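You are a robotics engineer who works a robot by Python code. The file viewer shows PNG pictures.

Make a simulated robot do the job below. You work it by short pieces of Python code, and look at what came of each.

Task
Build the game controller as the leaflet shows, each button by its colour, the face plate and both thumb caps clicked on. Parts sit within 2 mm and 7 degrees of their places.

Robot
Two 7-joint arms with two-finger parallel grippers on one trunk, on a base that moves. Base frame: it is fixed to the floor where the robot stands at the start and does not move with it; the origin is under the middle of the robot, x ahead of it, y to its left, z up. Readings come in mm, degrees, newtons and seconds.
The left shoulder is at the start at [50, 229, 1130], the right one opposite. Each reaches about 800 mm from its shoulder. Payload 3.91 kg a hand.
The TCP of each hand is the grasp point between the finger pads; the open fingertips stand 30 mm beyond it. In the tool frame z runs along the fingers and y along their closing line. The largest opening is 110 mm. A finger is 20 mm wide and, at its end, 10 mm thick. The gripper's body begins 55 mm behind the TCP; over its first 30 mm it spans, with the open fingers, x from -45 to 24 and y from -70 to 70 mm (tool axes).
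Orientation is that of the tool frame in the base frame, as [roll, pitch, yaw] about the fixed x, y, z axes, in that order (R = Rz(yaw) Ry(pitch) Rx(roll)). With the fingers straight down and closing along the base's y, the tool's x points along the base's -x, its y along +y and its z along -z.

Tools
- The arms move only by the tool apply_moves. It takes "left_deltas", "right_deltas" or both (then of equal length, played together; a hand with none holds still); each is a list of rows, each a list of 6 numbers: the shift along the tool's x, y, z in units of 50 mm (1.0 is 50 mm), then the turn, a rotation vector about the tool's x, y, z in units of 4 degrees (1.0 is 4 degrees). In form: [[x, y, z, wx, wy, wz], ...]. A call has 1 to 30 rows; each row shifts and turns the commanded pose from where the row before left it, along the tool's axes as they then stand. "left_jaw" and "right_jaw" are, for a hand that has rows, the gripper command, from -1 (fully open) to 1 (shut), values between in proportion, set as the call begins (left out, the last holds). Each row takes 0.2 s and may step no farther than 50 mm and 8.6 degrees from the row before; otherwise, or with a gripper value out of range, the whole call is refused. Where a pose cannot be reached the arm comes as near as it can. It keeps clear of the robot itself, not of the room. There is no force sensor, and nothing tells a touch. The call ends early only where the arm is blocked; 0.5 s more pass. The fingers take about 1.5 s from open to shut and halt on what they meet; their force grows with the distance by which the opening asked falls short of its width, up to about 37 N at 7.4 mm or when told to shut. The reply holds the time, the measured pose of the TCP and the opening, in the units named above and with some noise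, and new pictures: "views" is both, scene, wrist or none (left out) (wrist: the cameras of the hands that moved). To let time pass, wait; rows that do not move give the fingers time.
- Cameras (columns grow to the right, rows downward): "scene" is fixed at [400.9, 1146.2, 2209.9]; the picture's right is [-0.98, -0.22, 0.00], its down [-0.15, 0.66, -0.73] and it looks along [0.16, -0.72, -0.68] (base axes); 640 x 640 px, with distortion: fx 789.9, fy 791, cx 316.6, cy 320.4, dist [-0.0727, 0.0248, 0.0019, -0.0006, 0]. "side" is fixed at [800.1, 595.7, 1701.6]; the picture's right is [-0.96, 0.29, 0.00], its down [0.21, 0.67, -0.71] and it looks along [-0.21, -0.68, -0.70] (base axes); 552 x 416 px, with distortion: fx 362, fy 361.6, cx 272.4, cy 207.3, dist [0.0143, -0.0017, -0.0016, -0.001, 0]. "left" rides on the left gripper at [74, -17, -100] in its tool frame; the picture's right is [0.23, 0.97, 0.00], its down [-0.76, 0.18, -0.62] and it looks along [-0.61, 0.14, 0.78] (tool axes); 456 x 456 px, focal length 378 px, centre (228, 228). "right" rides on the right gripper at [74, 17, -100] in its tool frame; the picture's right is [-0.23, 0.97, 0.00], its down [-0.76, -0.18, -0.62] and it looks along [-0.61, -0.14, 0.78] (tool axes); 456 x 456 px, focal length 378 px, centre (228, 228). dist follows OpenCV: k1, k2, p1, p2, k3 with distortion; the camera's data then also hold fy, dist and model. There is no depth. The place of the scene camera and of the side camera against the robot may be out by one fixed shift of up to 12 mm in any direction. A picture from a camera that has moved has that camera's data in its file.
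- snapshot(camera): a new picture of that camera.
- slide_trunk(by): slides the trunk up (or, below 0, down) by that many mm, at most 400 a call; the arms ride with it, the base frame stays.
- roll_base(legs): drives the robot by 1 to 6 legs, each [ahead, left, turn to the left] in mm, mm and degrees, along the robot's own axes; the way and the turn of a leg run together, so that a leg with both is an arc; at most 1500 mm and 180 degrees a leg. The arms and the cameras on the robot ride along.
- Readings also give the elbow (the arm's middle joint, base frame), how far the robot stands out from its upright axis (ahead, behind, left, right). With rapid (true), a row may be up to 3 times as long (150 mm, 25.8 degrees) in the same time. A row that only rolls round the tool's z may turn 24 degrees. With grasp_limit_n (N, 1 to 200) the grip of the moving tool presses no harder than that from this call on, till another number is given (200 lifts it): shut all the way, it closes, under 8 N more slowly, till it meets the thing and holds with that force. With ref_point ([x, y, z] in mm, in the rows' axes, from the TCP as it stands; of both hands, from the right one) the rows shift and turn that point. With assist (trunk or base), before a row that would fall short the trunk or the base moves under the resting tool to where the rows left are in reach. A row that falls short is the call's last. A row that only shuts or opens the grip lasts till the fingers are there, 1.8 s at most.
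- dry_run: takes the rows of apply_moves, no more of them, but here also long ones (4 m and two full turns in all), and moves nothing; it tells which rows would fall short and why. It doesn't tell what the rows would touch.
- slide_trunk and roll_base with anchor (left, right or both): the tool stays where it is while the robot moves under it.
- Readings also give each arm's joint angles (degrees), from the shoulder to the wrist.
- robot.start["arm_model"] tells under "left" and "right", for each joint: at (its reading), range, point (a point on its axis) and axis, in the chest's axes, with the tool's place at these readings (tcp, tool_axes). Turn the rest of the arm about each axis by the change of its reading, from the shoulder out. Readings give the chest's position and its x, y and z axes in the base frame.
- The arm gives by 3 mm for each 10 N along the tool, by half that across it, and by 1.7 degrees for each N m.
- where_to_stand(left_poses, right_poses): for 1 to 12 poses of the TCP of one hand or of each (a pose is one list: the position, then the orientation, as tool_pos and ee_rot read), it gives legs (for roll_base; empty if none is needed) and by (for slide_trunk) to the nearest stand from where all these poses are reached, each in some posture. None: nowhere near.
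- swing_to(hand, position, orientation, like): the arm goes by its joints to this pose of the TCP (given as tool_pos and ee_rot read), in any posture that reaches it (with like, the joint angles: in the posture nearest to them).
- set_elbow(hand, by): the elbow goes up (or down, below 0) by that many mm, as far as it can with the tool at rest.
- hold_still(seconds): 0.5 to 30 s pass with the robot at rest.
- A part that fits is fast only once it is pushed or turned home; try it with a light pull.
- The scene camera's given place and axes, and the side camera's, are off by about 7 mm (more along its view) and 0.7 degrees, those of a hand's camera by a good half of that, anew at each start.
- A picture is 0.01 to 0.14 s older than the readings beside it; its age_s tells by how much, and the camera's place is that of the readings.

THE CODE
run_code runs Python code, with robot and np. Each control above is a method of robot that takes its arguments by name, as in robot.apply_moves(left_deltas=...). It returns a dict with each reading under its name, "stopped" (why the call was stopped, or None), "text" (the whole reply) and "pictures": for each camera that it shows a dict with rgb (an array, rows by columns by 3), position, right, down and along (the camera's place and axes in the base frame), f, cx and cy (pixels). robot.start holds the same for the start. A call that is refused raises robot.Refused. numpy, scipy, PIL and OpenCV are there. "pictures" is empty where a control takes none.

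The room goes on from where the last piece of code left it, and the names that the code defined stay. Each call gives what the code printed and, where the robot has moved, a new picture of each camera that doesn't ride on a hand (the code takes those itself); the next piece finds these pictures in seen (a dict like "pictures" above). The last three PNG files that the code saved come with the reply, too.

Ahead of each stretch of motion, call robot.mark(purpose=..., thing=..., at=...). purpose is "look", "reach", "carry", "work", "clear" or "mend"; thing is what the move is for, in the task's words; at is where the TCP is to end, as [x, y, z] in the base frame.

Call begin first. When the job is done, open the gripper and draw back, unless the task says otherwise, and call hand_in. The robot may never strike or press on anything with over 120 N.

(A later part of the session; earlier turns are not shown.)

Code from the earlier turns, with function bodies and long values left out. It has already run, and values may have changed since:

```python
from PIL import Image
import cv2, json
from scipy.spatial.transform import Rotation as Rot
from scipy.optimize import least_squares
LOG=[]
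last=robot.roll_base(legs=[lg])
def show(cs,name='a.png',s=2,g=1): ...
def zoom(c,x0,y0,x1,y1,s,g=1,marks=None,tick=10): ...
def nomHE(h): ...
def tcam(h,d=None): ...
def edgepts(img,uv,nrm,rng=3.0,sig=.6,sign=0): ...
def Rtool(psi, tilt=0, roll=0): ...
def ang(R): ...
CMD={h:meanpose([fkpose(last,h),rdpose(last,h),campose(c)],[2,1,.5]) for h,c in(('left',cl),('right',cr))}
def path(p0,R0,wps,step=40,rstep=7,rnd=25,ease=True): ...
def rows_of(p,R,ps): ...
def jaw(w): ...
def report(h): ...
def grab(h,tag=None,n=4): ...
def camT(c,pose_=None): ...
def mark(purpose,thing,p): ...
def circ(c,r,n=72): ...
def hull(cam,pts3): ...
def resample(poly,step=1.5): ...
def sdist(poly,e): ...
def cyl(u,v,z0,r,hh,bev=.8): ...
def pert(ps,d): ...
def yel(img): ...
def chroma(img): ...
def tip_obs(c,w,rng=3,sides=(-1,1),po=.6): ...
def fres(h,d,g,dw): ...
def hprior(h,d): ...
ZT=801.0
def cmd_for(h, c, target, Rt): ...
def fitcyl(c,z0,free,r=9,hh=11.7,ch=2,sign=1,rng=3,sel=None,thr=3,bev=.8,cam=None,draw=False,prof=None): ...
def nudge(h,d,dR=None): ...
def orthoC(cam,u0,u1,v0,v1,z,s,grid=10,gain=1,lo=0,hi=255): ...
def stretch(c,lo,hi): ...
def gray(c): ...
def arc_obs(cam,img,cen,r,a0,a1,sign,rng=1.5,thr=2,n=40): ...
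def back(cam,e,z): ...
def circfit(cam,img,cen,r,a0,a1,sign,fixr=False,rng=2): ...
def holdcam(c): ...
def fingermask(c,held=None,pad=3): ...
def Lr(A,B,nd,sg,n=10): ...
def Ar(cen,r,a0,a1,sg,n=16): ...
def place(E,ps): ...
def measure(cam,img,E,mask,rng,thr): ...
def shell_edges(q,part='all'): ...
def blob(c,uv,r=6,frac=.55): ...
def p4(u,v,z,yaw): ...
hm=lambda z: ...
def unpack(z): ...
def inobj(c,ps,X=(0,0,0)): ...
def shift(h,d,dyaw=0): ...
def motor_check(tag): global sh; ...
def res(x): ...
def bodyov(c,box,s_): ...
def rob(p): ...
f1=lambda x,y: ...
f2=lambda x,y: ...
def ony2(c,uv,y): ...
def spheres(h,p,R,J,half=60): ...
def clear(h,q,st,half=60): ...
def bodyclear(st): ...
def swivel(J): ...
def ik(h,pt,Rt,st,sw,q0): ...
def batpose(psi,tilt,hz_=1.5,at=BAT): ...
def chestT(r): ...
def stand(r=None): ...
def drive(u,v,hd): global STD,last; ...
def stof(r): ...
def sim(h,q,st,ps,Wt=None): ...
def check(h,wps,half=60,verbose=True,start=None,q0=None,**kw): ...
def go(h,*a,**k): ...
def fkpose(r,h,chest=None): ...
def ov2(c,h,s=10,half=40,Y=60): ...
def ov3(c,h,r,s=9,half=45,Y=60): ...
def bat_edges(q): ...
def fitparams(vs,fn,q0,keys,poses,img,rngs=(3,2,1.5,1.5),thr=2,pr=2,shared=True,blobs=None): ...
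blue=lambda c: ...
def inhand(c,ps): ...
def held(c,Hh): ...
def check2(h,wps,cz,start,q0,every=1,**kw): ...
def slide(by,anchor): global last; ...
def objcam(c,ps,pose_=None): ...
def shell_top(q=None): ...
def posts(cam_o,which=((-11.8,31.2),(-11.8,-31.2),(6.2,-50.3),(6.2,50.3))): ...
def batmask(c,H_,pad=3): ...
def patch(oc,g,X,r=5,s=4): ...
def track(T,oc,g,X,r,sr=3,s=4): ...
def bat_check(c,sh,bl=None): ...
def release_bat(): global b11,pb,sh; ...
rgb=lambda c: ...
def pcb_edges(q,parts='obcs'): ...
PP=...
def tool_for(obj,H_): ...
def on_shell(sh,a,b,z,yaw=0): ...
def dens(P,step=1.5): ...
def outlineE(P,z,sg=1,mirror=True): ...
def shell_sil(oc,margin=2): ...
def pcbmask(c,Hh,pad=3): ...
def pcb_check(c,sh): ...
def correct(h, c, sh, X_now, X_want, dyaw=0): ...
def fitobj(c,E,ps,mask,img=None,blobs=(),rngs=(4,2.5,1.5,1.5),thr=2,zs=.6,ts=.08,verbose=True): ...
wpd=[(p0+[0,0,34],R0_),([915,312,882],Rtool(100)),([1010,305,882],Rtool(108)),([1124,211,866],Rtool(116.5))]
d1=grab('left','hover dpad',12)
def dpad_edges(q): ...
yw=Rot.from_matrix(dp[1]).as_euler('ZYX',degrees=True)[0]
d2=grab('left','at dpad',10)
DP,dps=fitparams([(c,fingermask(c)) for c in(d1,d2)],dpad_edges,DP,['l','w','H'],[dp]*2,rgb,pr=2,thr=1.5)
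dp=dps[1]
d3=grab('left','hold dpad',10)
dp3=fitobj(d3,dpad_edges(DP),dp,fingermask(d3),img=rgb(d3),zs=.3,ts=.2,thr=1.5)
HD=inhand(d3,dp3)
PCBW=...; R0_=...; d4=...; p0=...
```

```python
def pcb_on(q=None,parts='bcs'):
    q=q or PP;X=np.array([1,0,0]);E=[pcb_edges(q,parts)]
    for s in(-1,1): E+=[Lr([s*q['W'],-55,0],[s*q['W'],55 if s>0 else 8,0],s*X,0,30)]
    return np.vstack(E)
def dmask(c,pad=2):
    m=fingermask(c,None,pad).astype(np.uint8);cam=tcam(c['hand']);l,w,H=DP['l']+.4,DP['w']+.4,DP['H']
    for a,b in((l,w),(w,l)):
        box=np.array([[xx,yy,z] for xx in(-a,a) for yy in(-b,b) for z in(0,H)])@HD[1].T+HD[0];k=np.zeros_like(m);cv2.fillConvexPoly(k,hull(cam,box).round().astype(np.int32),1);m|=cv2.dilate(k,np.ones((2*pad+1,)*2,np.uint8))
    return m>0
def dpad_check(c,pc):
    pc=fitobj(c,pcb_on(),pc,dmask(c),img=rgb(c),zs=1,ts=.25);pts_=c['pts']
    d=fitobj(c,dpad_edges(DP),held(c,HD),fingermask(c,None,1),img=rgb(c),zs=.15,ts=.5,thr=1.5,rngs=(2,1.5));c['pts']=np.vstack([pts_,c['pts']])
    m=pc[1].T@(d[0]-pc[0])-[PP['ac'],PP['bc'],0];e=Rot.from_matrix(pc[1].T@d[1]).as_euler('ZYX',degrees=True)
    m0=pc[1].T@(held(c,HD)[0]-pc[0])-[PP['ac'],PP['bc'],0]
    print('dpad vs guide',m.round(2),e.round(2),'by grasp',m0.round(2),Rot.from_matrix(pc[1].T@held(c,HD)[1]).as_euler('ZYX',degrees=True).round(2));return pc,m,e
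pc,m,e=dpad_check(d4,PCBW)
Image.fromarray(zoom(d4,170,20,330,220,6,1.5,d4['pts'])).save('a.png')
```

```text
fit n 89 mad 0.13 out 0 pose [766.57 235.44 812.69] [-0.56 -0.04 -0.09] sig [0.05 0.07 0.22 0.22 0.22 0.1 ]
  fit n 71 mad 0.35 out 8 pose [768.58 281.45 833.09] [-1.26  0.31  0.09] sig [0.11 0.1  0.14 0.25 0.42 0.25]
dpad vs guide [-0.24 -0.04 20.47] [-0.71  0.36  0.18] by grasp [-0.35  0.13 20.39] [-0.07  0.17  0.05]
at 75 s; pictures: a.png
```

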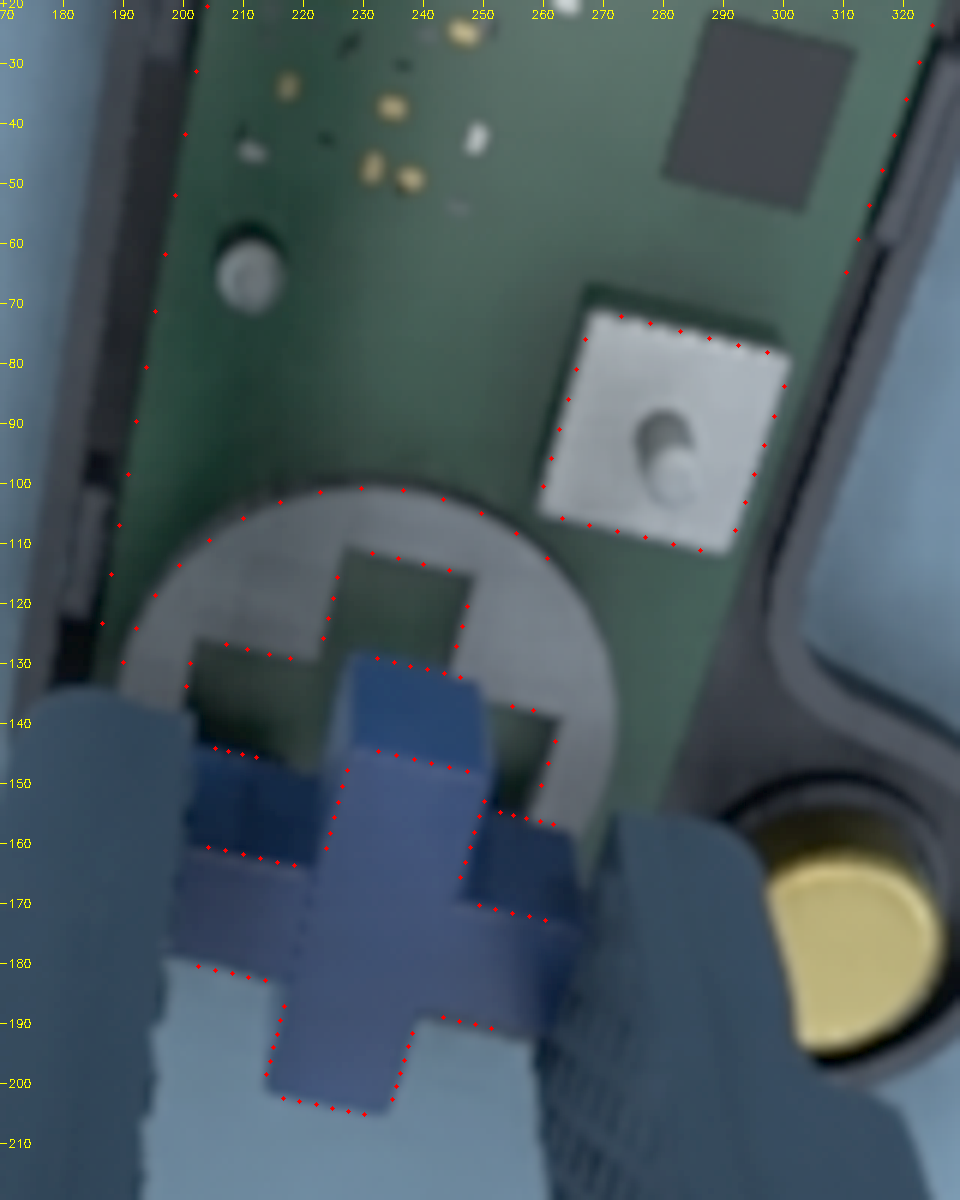

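```python
C0=np.array([PP['ac'],PP['bc'],0])
go('left',[correct('left',d4,pc,m+C0,C0+[0,0,7.2],.4)],step=7,post=1)
d5=grab('left','near cross',10);pc,m,e=dpad_check(d5,pc)
Image.fromarray(zoom(d5,180,90,300,220,8,1.5)).save('a.png')
```

```text
t 76.8 stopped None w 26.3 q [-13.6, 63.9, -23.2, 134.1, -134.2, 84.1, 0.4] chest [ 397.9  226.1 1235. ]
  cmd [769.  282.2 854.7] [89.43  0.2   0.02] | fk-cmd [ 0.8 -0.3  1.2] [ 0.17 -0.08  0.25] | rd-cmd [0.  0.4 1.4] [ 0.17 -0.1   0.18]
  clear leaf 135.0 wall 386.0 tab 103.0 sw -12
  fit n 74 mad 0.14 out 0 pose [766.15 236.   812.43] [-0.47 -0.08 -0.25] sig [0.05 0.06 0.19 0.21 0.21 0.12]
  fit n 68 mad 0.4 out 5 pose [769.37 282.18 819.  ] [-0.56  0.3   0.16] sig [0.12 0.11 0.14 0.27 0.43 0.27]
dpad vs guide [1.03 0.14 6.77] [-0.08  0.38  0.41] by grasp [0.9  0.32 6.72] [0.42 0.3  0.16]
at 77 s; pictures: scene, side, a.png
```

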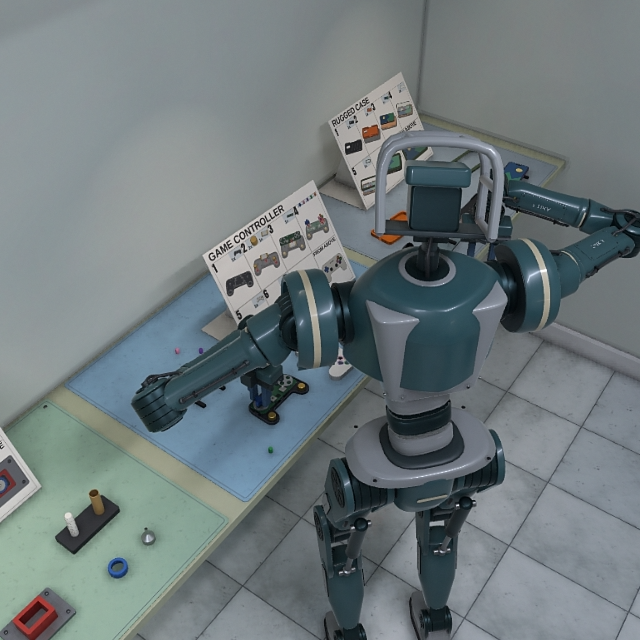

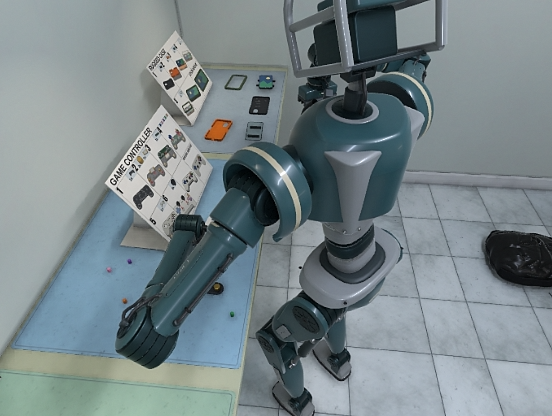

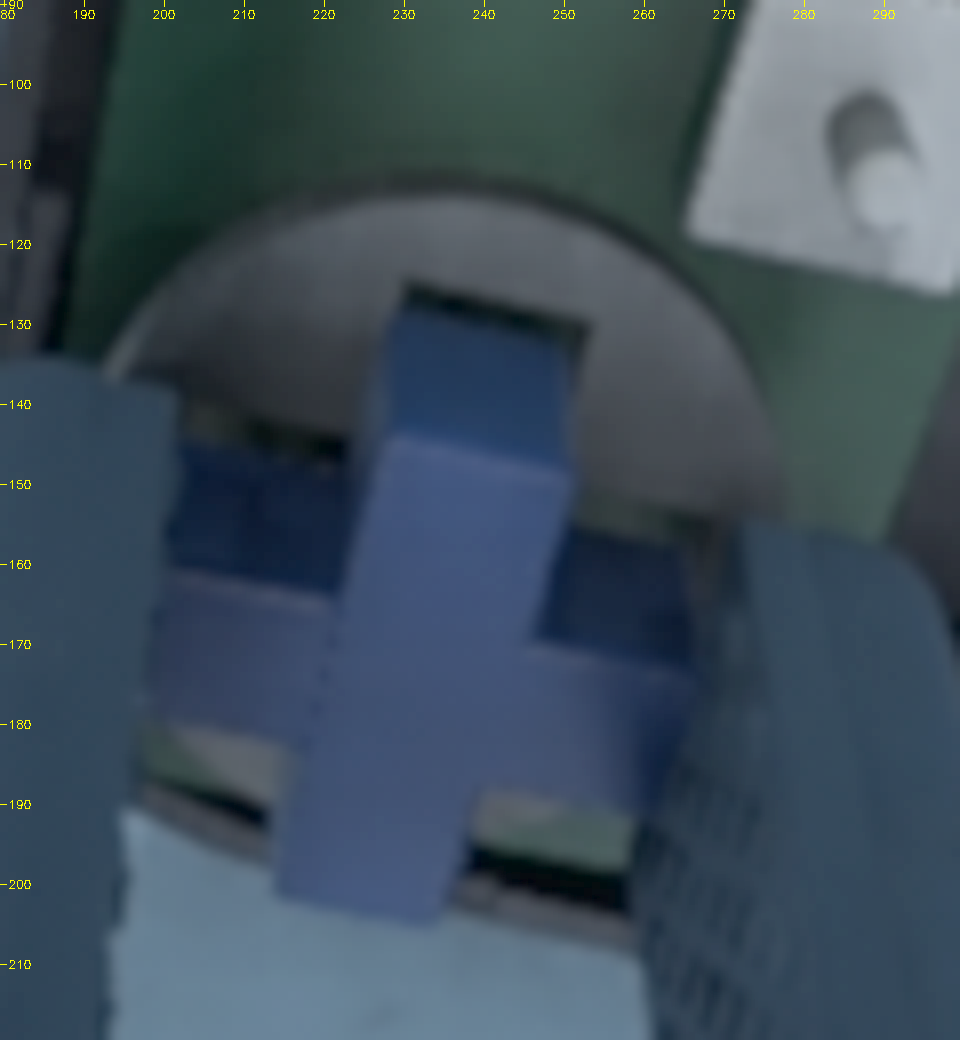

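```python
go('left',[shift('left',[-.95,-.2,-1.0])],post=1)
d6=grab('left','near cross2',8);pc,m,e=dpad_check(d6,pc)
if np.abs(m[:2]).max()<.42:
    go('left',[shift('left',[-m[0]*.6,-m[1]*.6,.3-m[2]])],step=2,post=1,ease=False)
    d7=grab('left','in cross',8);pc,m,e=dpad_check(d7,pc)
Image.fromarray(zoom(LOG[-1],180,90,300,220,8,1.5)).save('a.png')
```

```text
t 77.7 stopped None w 26.3 q [-13.5, 63.6, -23.4, 134.0, -134.6, 84.2, 0.4] chest [ 397.9  226.1 1235. ]
  cmd [768.1 282.  853.7] [89.43  0.2   0.02] | fk-cmd [ 1.7 -0.8  1.3] [ 0.18 -0.1   0.11] | rd-cmd [ 0.5 -0.9  2. ] [ 0.17 -0.1   0.18]
  clear leaf 135.0 wall 387.0 tab 102.0 sw -12
  fit n 65 mad 0.14 out 0 pose [766.51 235.64 812.88] [-0.5  -0.15 -0.27] sig [0.05 0.06 0.19 0.22 0.21 0.12]
  fit n 58 mad 0.3 out 6 pose [769.02 281.32 818.21] [-0.25  0.28  0.3 ] sig [0.12 0.12 0.15 0.29 0.43 0.29]
dpad vs guide [ 0.31 -0.36  5.53] [0.25 0.43 0.58] by grasp [ 0.27 -0.24  5.52] [0.46 0.3  0.18]
t 79.0 stopped None w 26.3 q [-13.6, 63.1, -24.1, 133.3, -135.4, 83.8, 0.2] chest [ 397.9  226.1 1235. ]
  cmd [767.9 282.2 848.5] [89.43  0.2   0.02] | fk-cmd [ 0.8 -0.4  0.9] [0.2  0.06 0.18] | rd-cmd [-0.3 -0.6  0.6] [0.17 0.   0.18]
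  clear leaf 134.0 wall 388.0 tab 97.0 sw -13
  fit n 63 mad 0.13 out 0 pose [766.65 236.01 812.49] [-0.22 -0.21 -0.31] sig [0.05 0.06 0.18 0.22 0.21 0.12]
  fit n 59 mad 0.29 out 7 pose [768.2  282.05 812.46] [-0.01  0.3   0.31] sig [0.12 0.12 0.15 0.3  0.43 0.28]
dpad vs guide [-0.44  0.01  0.21] [0.21 0.52 0.61] by grasp [-0.54  0.2   0.14] [0.18 0.39 0.33]
at 79 s; pictures: scene, side, a.png
```

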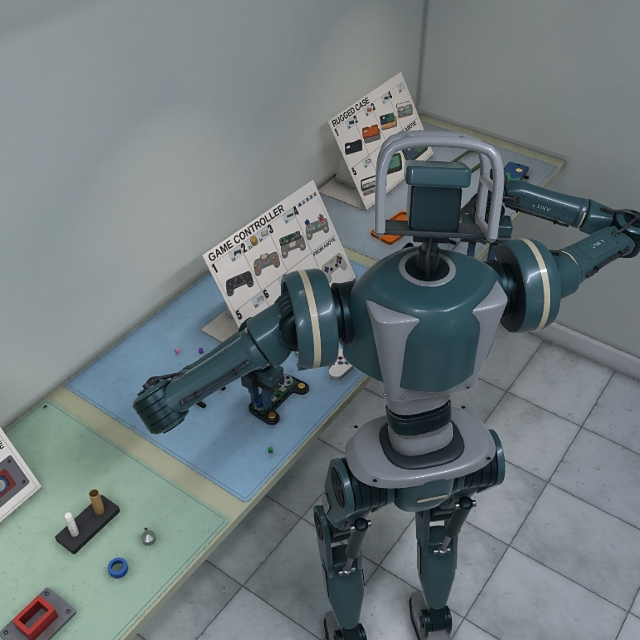

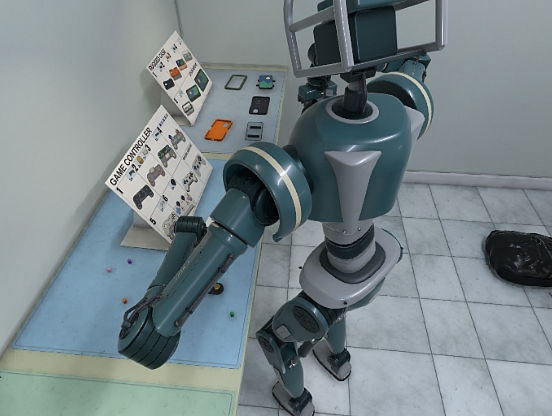

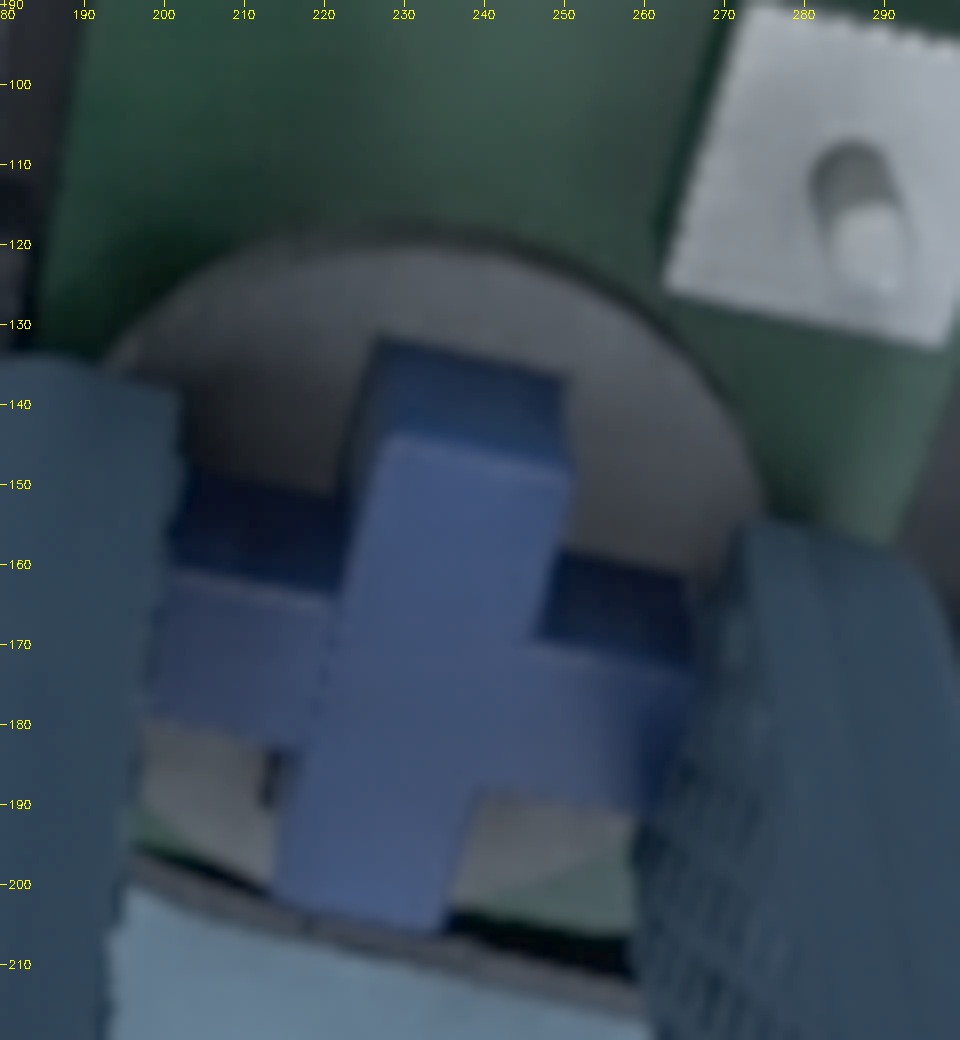

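```python
mark('clear','cross pad',[770,283,875])
go('left',[],w=33,post=1)
d8=grab('left','dpad released',8);pc,m,e=dpad_check(d8,pc)
Image.fromarray(zoom(d8,170,90,310,220,6,1.5)).save('b.png')
GT=np.array([-5.5,0,30.]);BT=12
def btnpose(xy,z,psi=90,tilt=BT): R=Rtool(psi,-tilt);return np.array([xy[0],xy[1],z])-R@GT,R
BTN={'pink':(1058.,258.4),'purple':(1008.3,223.5),'orange':(972.3,355.9),'green':(670.7,372.6)}
p0,R0_=CMD['left']
T_=btnpose(BTN['pink'],ZT+27,92)
wp=[(p0+[0,0,22],R0_),([915,305,876],Rtool(91,-8)),([1020,290,870],Rtool(92,-12)),T_]
e_,q_=check('left',wp,rnd=18)
print();check('left',[btnpose(BTN['purple'],ZT+30,92),btnpose(BTN['purple'],ZT+7,92)],start=e_,q0=q_);
```

```text
t 80.0 stopped None w 32.5 q [-13.6, 63.1, -24.1, 133.3, -135.5, 83.8, 0.2] chest [ 397.9  226.1 1235. ]
  cmd [767.9 282.2 848.5] [89.43  0.2   0.02] | fk-cmd [ 1.1 -0.4  0.9] [0.19 0.05 0.08] | rd-cmd [-0.3 -0.6  0.4] [0.17 0.   0.18]
  clear leaf 133.0 wall 387.0 tab 97.0 sw -13
  fit n 64 mad 0.12 out 0 pose [766.85 235.91 812.59] [-0.28 -0.28 -0.29] sig [0.05 0.06 0.17 0.22 0.21 0.12]
  fit n 75 mad 0.27 out 10 pose [768.41 282.06 812.38] [-0.28  0.18  0.44] sig [0.1  0.12 0.14 0.29 0.41 0.26]
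dpad vs guide [-0.49  0.13  0.02] [0.   0.46 0.73] by grasp [-0.58  0.31 -0.06] [0.23 0.4  0.32]
[773. 283. 867.] [89. -0.  0.] [ -14.   66.  -21.  135. -132.   84.    1.] sw -11 leaf 138.0 140 wall 383.0 tab 114.0
[809. 288. 872.] [90. -2. -0.] [ -16.   71.  -16.  131. -126.   78.   -4.] sw -4 leaf 118.0 131 wall 347.0 tab 118.0
[845. 294. 873.] [90. -4. -0.] [ -18.   74.  -12.  126. -120.   72.   -9.] sw 0 leaf 94.0 127 wall 311.0 tab 118.0
[881. 300. 875.] [91. -6. -0.] [ -18.   76.   -9.  119. -114.   68.  -16.] sw 2 leaf 75.0 131 wall 275.0 tab 118.0
[918. 304. 876.] [91. -8. -0.] [ -15.   75.   -8.  112. -110.   67.  -23.] sw 1 leaf 63.0 133 wall 238.0 tab 118.0
[954. 299. 874.] [91. -9. -0.] [  -6.   71.  -11.  104. -109.   71.  -30.] sw -5 leaf 53.0 129 wall 202.0 tab 115.0
[990. 294. 872.] [ 92. -11.  -0.] [   3.   66.  -14.   95. -108.   74.  -37.] sw -11 leaf 54.0 134 wall 165.0 tab 112.0
[1025.  285.  868.] [ 92. -12.  -0.] [  13.   61.  -17.   86. -110.   76.  -43.] sw -18 leaf 65.0 142 wall 131.0 tab 107.0
[1048.  267.  861.] [ 92. -12.  -0.] [  21.   56.  -21.   78. -113.   78.  -46.] sw -23 leaf 71.0 145 wall 108.0 tab 101.0
[1058.  259.  858.] [ 92. -12.  -0.] [  24.   54.  -22.   74. -114.   79.  -47.] sw -25 leaf 76.0 149 wall 98.0 tab 98.0

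[1045.  250.  859.] [ 92. -12.  -0.] [  22.   54.  -22.   78. -114.   79.  -44.] sw -25 leaf 62.0 134 wall 111.0 tab 98.0
[1022.  234.  860.] [ 92. -12.   0.] [  20.   54.  -23.   84. -116.   79.  -39.] sw -25 leaf 38.0 108 wall 134.0 tab 99.0
[1008.  224.  848.] [ 92. -12.  -0.] [  19.   53.  -23.   86. -117.   78.  -37.] sw -25 leaf 29.0 96 wall 148.0 tab 88.0
[1008.  224.  838.] [ 92. -12.  -0.] [  19.   52.  -24.   84. -118.   77.  -37.] sw -25 leaf 34.0 100 wall 148.0 tab 78.0
at 80 s; pictures: scene, side, b.png
```

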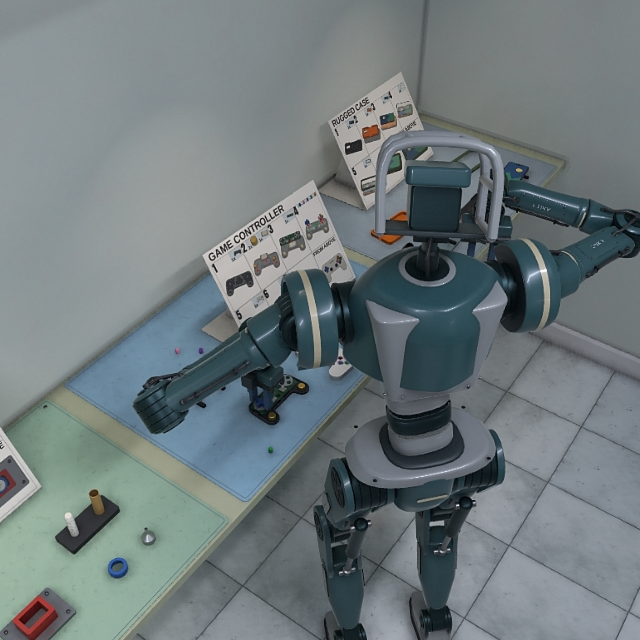

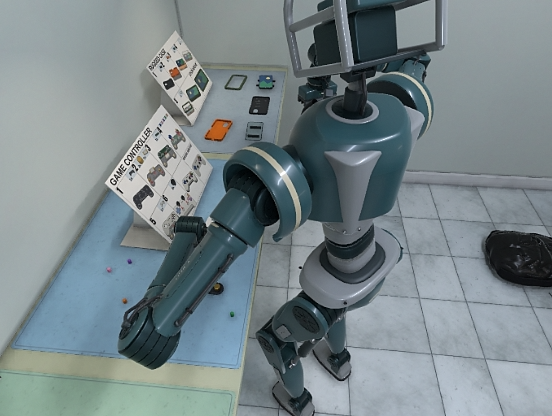

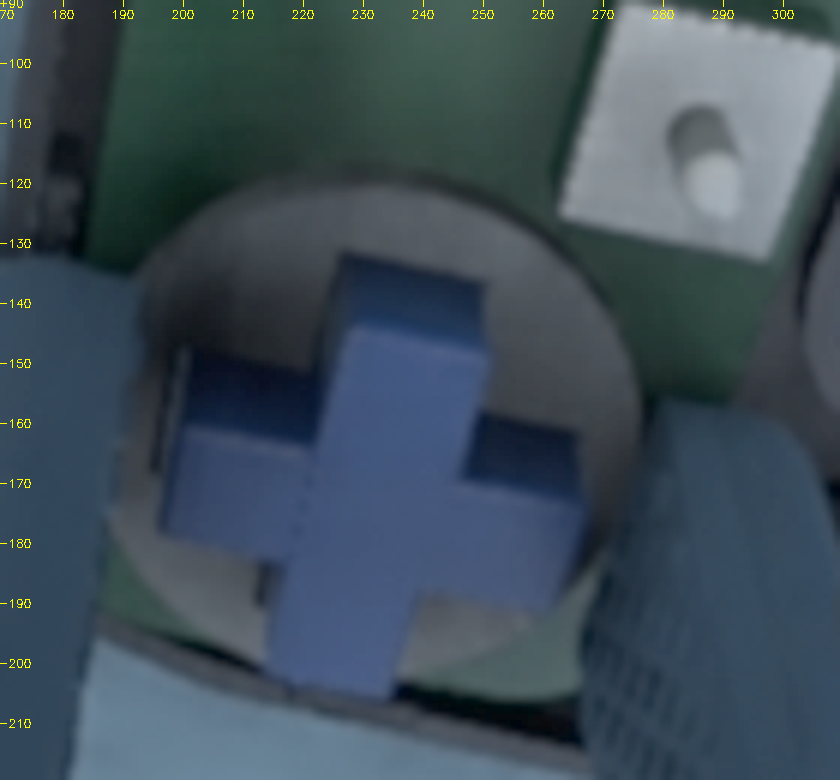

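```python
_path=path
def path(p0,R0,wps,lift=None,**kw):
    if not lift: return _path(p0,R0,wps,**kw)
    pre=[(np.array(p0)+[0,0,l],R0) for l in np.atleast_1d(lift)]
    return pre+_path(pre[-1][0],R0,wps,**kw)
mark('reach','pink button',btnpose(BTN['pink'],ZT+7,92)[0])
wp=[(p0+[4,0,24],R0_),([915,305,876],Rtool(91,-8)),([1020,290,870],Rtool(92,-12)),T_]
go('left',wp,rnd=18,lift=11,post=1)
k1=grab('left','hover pink',12);show([k1],s=2,g=1.4)
Image.fromarray(zoom(k1,195,130,265,200,12,1.4)).save('b.png')
```

```text
t 82.4 stopped None w 32.5 q [24.0, 54.8, -22.9, 74.5, -113.2, 78.4, -47.4] chest [ 398.   226.1 1235.1]
  cmd [1058.   259.3  858.5] [ 92. -12.  -0.] | fk-cmd [0.7 1.7 0.7] [-0.03  0.01  0.06] | rd-cmd [1.1 2.2 0.5] [ 0.  -0.   0.1]
  clear leaf 77.0 wall 98.0 tab 98.0 sw -24
at 82 s; pictures: scene, side, a.png, b.png
```

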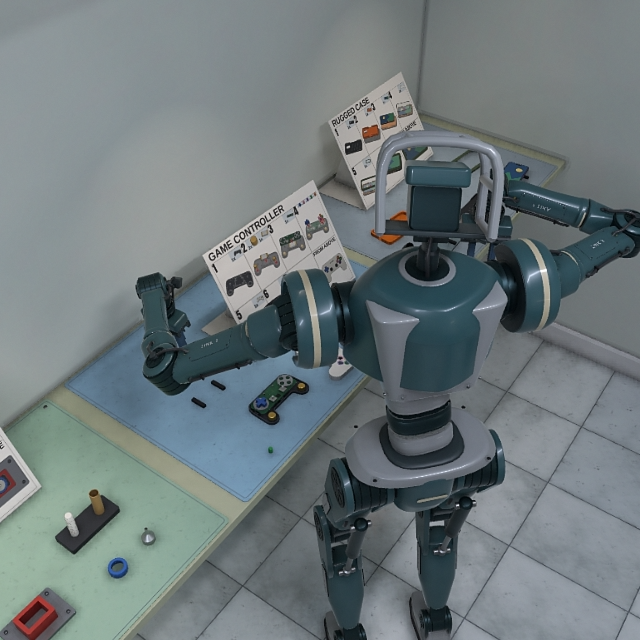

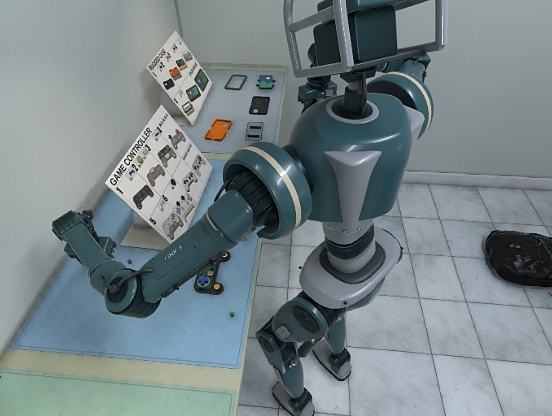

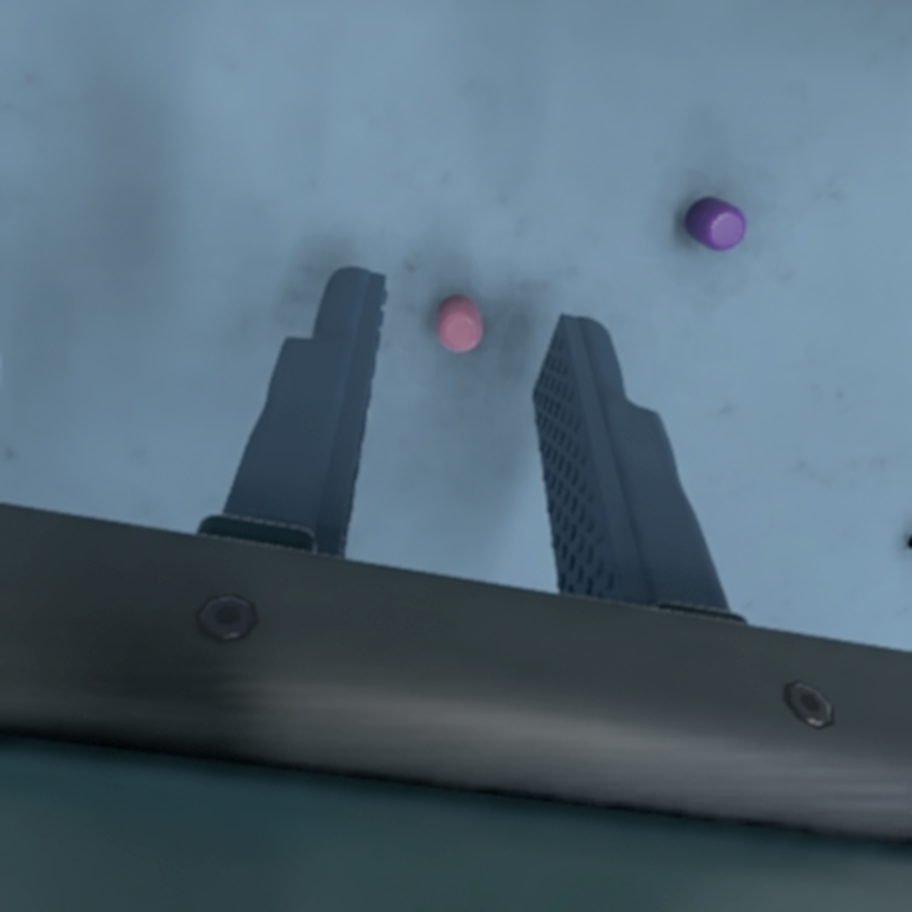

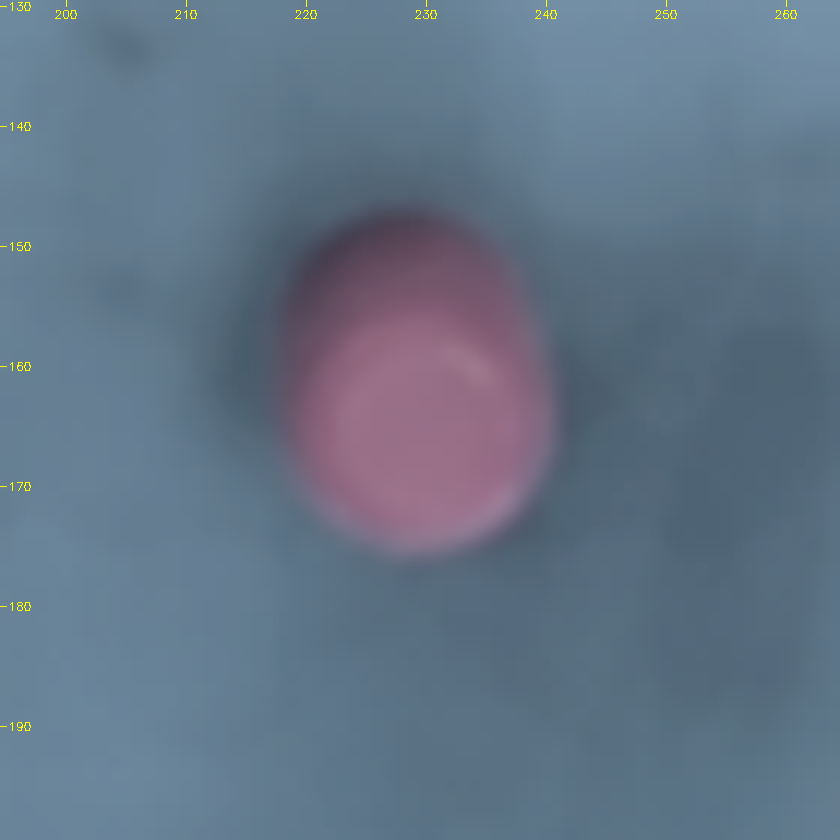

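```python
KP=dict(r=4.8,H=13.5,bev=1.5)
def btn3(ps,q=None):
    q=q or KP;r,H,b=q['r'],q['H'],q['bev']
    P_=np.vstack([circ([0,0,0],r,48)]+[circ([0,0,H-b+b*np.sin(t)],r-b+b*np.cos(t),48) for t in np.radians([0,30,60,90])]);return P_@ps[1].T+ps[0]
def colour(c,name):
    im=c['rgb'].astype(np.float32);R_,G_,B_=im[...,0],im[...,1],im[...,2]
    return {'pink':R_-G_,'purple':(R_+B_)/2-G_,'orange':R_-B_,'green':G_-B_}[name]
def fitbtn(c,name,ps,free=(0,1),mask=None,rngs=(5,2.5,1.5),q=None,qfree=(),zs=None,thr=2,verbose=True,img=None,sign=-1):
    cam=camT(c,c['est']);img=colour(c,name) if img is None else img;q=dict(q or KP);d=np.zeros(6);free=list(free)
    mask=fingermask(c,None,1) if mask is None else mask
    for rg in rngs:
        uv,n=resample(hull(cam,btn3(pert(ps,d),q)),1.0);e,st=edgepts(img,uv,n,rg,sign=sign);ij=np.clip(uv.round().astype(int),0,455);ok=(st>thr)&~mask[ij[:,1],ij[:,0]];e=e[ok]
        def un(z):
            dd=d.copy();dd[free]=z[:len(free)];qq=dict(q);qq.update(zip(qfree,z[len(free):]));return dd,qq
        def rs(z):
            dd,qq=un(z);return sdist(hull(cam,btn3(pert(ps,dd),qq)),e)/.4
        s=least_squares(rs,np.r_[d[free],[q[k] for k in qfree]],loss='soft_l1');d,q=un(s.x)
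    c['pts']=e;p2=pert(ps,d)
    if verbose: print('  btn',name,len(e),'rms',round(np.std(s.fun)*.4,2),p2[0].round(2),d[3:].round(1),{k:round(float(q[k]),2) for k in qfree})
    return p2,q
ZL=800.6  # mat height as the left camera sees it
for c,nm in((d1,'pink'),(k1,'pink'),(k1,'purple')):
    b_,q=fitbtn(c,nm,p4(*BTN[nm],ZL,0),qfree=('r','H'))
    if c is k1: BTN[nm]=tuple(b_[0][:2])
```

```text
btn pink 72 rms 0.15 [1056.15  260.61  800.6 ] [0. 0. 0.] {'r': 4.85, 'H': 12.47}
  btn pink 81 rms 0.2 [1057.64  258.91  800.6 ] [0. 0. 0.] {'r': 4.91, 'H': 12.22}
  btn purple 88 rms 0.27 [1008.71  223.42  800.6 ] [0. 0. 0.] {'r': 4.69, 'H': 12.1}
at 82 s; pictures: none, as the robot has not moved
```

```python
KP.update(r=4.8,H=12.3)
def offs(c,k=.6): return (c['cmd'][0]-c['est'][0])*k
def grip_check(c,nm):
    b_,_=fitbtn(c,nm,p4(*BTN[nm],ZL,0));g=inobj(c,b_,GT);print('grip point vs button',g.round(2));return b_,g
T_=btnpose(BTN['pink'],ZL+6.3,92)
go('left',[(T_[0]+offs(k1),T_[1])],w=22,step=10,post=1)
k2=grab('left','at pink',8);b_,g=grip_check(k2,'pink')
Image.fromarray(zoom(k2,170,120,300,230,7,1.4,k2['pts'])).save('a.png')
```

```text
t 84.1 stopped None w 23.6 q [23.3, 52.5, -22.7, 71.9, -115.0, 76.6, -49.0] chest [ 397.9  226.6 1233.9]
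  cmd [1057.1  258.6  837. ] [ 92. -12.  -0.] | fk-cmd [ 0.8  0.9 -0. ] [-0.11  0.03 -0.01] | rd-cmd [-0.7  0.9  0.1] [0.  0.1 0. ]
  clear leaf 85.0 wall 99.0 tab 76.0 sw -25
  btn pink 91 rms 0.33 [1056.24  258.62  800.6 ] [0. 0. 0.] {}
grip point vs button [1.17 0.26 5.77]
at 84 s; pictures: scene, side, a.png
```

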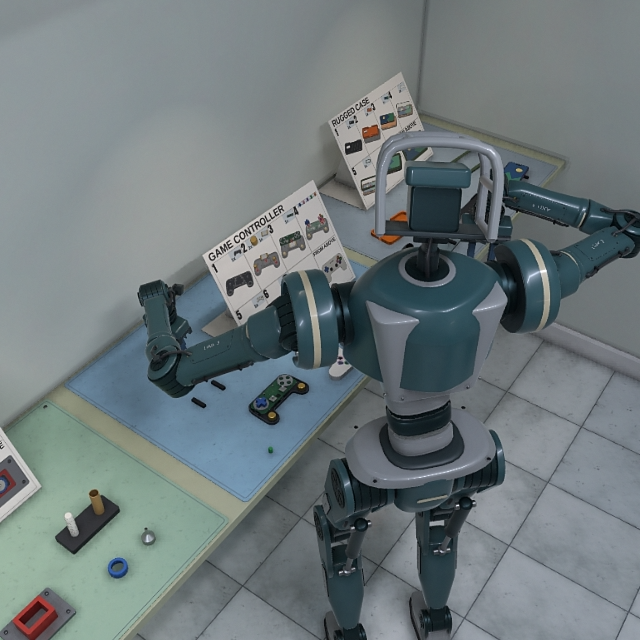

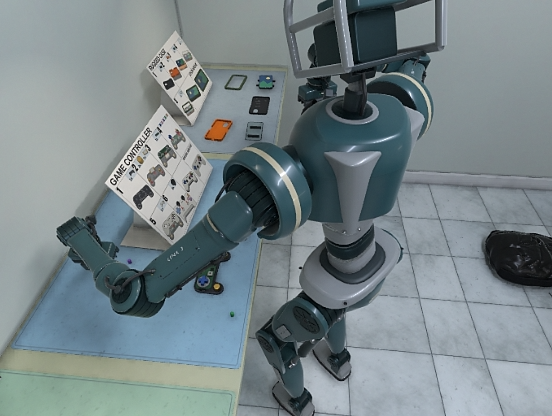

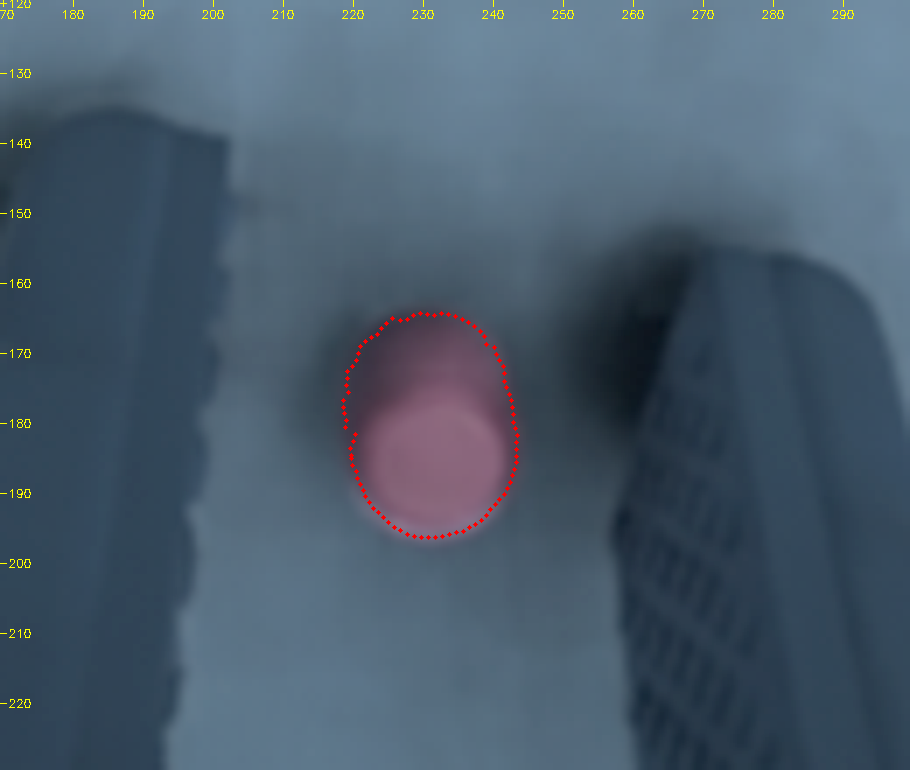

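```python
go('left',[shift('left',[-1.1,-.2,.5])])
k2=grab('left','at pink',6);b_,g=grip_check(k2,'pink')
go('left',[],w=0,lim=10,post=1)
k3=grab('left','hold pink',10);b3_,g=grip_check(k3,'pink');HK=inhand(k3,b3_);print(HK[0])
Image.fromarray(np.hstack([zoom(k,195,140,275,220,9,1.4,k['pts']) for k in(k2,k3)])).save('a.png')
```

```text
t 84.9 stopped None w 22.1 q [23.2, 52.6, -22.7, 72.3, -115.0, 76.7, -48.6] chest [ 397.8  226.7 1233.9]
  cmd [1056.   258.4  837.5] [ 92. -12.   0.] | fk-cmd [0.9 0.5 0.3] [-0.02  0.05  0.02] | rd-cmd [-0.2  1.2  0.9] [0.  0.1 0. ]
  clear leaf 84.0 wall 100.0 tab 77.0 sw -25
  btn pink 88 rms 0.51 [1056.09  258.68  800.6 ] [0. 0. 0.] {}
grip point vs button [ 0.3  -0.14  7.02]
t 86.3 stopped None w 8.9 q [23.1, 52.6, -22.8, 72.4, -115.0, 76.7, -48.5] chest [ 397.8  226.7 1233.9]
  cmd [1056.   258.4  837.5] [ 92. -12.   0.] | fk-cmd [-0.2  0.5 -0.6] [-0.04  0.15  0.12] | rd-cmd [-0.7  1.   0.7] [0.  0.1 0. ]
  clear leaf 84.0 wall 101.0 tab 76.0 sw -25
  btn pink 20 rms 0.32 [1055.48  258.98  800.6 ] [0. 0. 0.] {}
grip point vs button [ 0.05 -0.5   6.42]
[-7.31408577  0.02275959 36.17529448]
at 86 s; pictures: scene, side, a.png
```

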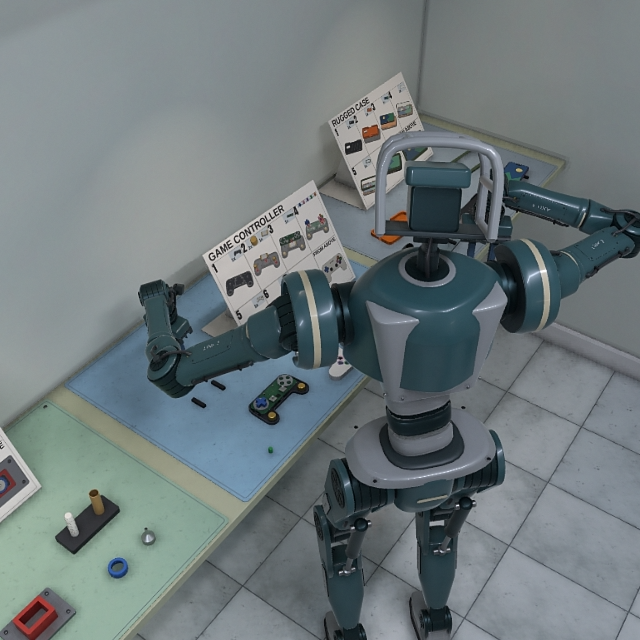

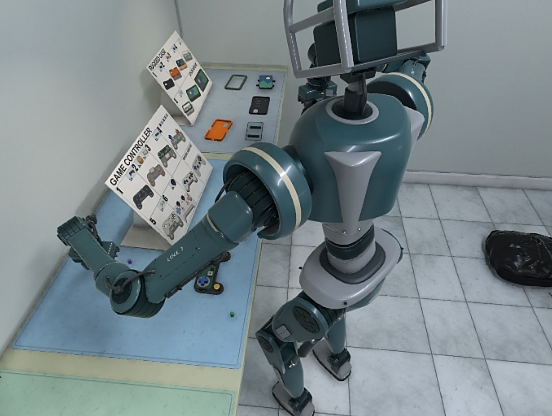

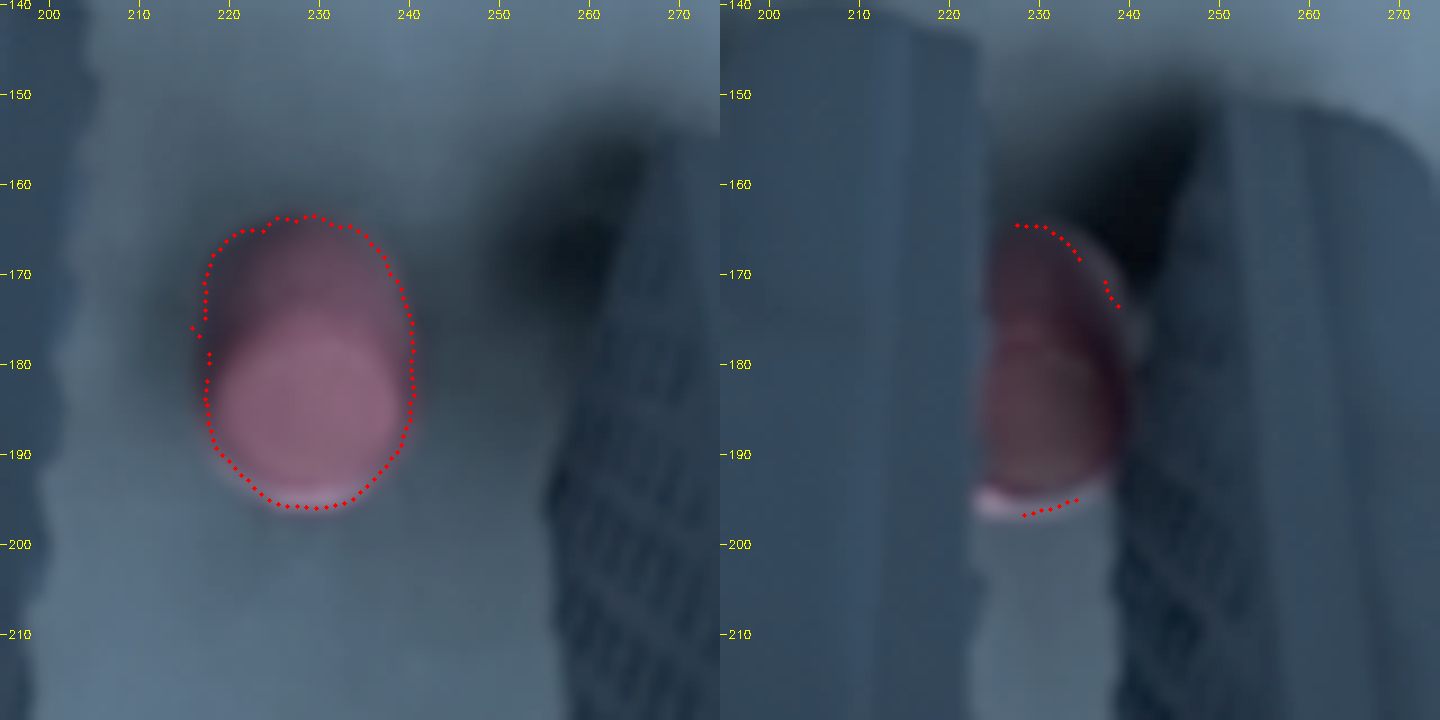

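```python
HK=(np.array([-7.2,.14,36.3]),HK[1])
HOLE={'orange':(PP['ag']+PP['d'],-PP['bg']),'purple':(PP['ag']-PP['d'],-PP['bg']),'pink':(PP['ag'],-PP['bg']+PP['d']),'green':(PP['ag'],-PP['bg']-PP['d'])}
PCBW=p4(766.6,235.9,812.4,-.35)
def btn_to(nm,z,psi=89.65):
    R=Rtool(psi,-BT);return PCBW[0]+PCBW[1]@np.r_[HOLE[nm],z]-R@HK[0],R
mark('carry','pink button',btn_to('pink',0)[0])
p0,R0_=CMD['left'];T_=btn_to('pink',20)
wp=[(p0+[-6,6,36],R0_),([930,275,878],Rtool(91,-12)),(T_[0]+[25,8,10],T_[1]),T_]
e_,q_=check('left',wp,rnd=18,step=36)
```

```text
[1053.  261.  856.] [ 92. -12.  -0.] [  22.   55.  -22.   76. -114.   78.  -47.] sw -25 leaf 75.0 147 wall 103.0 tab 95.0
[1029.  266.  874.] [ 92. -12.  -0.] [  17.   59.  -19.   85. -112.   79.  -42.] sw -21 leaf 52.0 128 wall 127.0 tab 114.0
[995. 269. 876.] [ 92. -12.   0.] [   9.   62.  -17.   94. -111.   76.  -36.] sw -16 leaf 34.0 112 wall 161.0 tab 115.0
[961. 272. 877.] [ 91. -12.  -0.] [   1.   66.  -14.  102. -110.   74.  -31.] sw -12 leaf 31.0 103 wall 195.0 tab 116.0
[927. 272. 878.] [ 91. -12.  -0.] [  -6.   69.  -12.  110. -111.   71.  -25.] sw -8 leaf 41.0 99 wall 229.0 tab 117.0
[896. 259. 878.] [ 91. -12.  -0.] [  -7.   68.  -13.  116. -115.   71.  -19.] sw -9 leaf 52.0 89 wall 260.0 tab 118.0
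[865. 244. 879.] [ 90. -12.   0.] [  -6.   66.  -15.  121. -119.   73.  -14.] sw -12 leaf 72.0 72 wall 291.0 tab 118.0
[835. 229. 879.] [ 90. -12.   0.] [  -5.   63.  -19.  126. -124.   76.   -9.] sw -15 leaf 77.0 65 wall 321.0 tab 118.0
[804. 215. 879.] [ 90. -12.   0.] [  -3.   59.  -22.  130. -129.   80.   -4.] sw -20 leaf 89.0 73 wall 352.0 tab 118.0
[779. 205. 874.] [ 90. -12.   0.] [  -3.   56.  -26.  132. -134.   82.   -1.] sw -25 leaf 102.0 85 wall 377.0 tab 113.0
[768. 202. 869.] [ 90. -12.  -0.] [  -3.   54.  -28.  133. -136.   83.    0.] sw -27 leaf 108.0 91 wall 387.0 tab 109.0
at 86 s; pictures: none, as the robot has not moved
```

```python
wp=[(p0+[-8,8,34],R0_),([945,290,876],Rtool(91,-12)),(T_[0]+[25,10,9],T_[1]),T_]
go('left',wp,rnd=18,step=36,lift=8,post=1)
k4=grab('left','hover pinkhole',12)
def kmask(c,pad=2,others=()):
    m=fingermask(c,btn3(HK),pad)
    return m
def btn_check(c,pc,nm,placed=()):
    m=kmask(c).astype(np.uint8);oc=objcam(c,pc)
    for o in placed:
        k=np.zeros_like(m);cv2.fillConvexPoly(k,hull(oc,btn3(p4(*HOLE[o],0,0))).round().astype(np.int32),1);m|=cv2.dilate(k,np.ones((7,7),np.uint8))
    pc=fitobj(c,pcb_on(parts='bs'),pc,m>0,img=rgb(c),zs=1,ts=.2)
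    mm=pc[1].T@(held(c,HK)[0]-pc[0])-np.r_[HOLE[nm],0];print(nm,'vs hole',mm.round(2),'tilt',(pc[1].T@held(c,HK)[1][:,2]).round(3));return pc,mm
pc,m=btn_check(k4,PCBW,'pink')
Image.fromarray(zoom(k4,150,30,330,260,5,1.5,np.vstack([k4['pts'],resample(hull(tcam('left'),btn3(HK)),3)[0]]))).save('a.png')
```

```text
t 89.1 stopped None w 8.9 q [-4.0, 54.3, -26.8, 133.1, -136.0, 82.8, 0.5] chest [ 397.9  226.6 1233.6]
  cmd [768.4 201.6 869.4] [ 89.65 -12.    -0.  ] | fk-cmd [-0.8  2.   0.7] [ 0.37 -0.1   0.14] | rd-cmd [-1.8  2.5  1. ] [ 0.45 -0.2   0.1 ]
  clear leaf 110.0 wall 389.0 tab 109.0 sw -26
  fit n 83 mad 0.12 out 0 pose [766.02 236.62 812.16] [-0.15 -0.05 -0.07] sig [0.15 0.06 0.28 0.18 0.19 0.18]
pink vs hole [-0.77  1.35 21.04] tilt [0.002 0.003 1.   ]
at 89 s; pictures: scene, side, a.png
```

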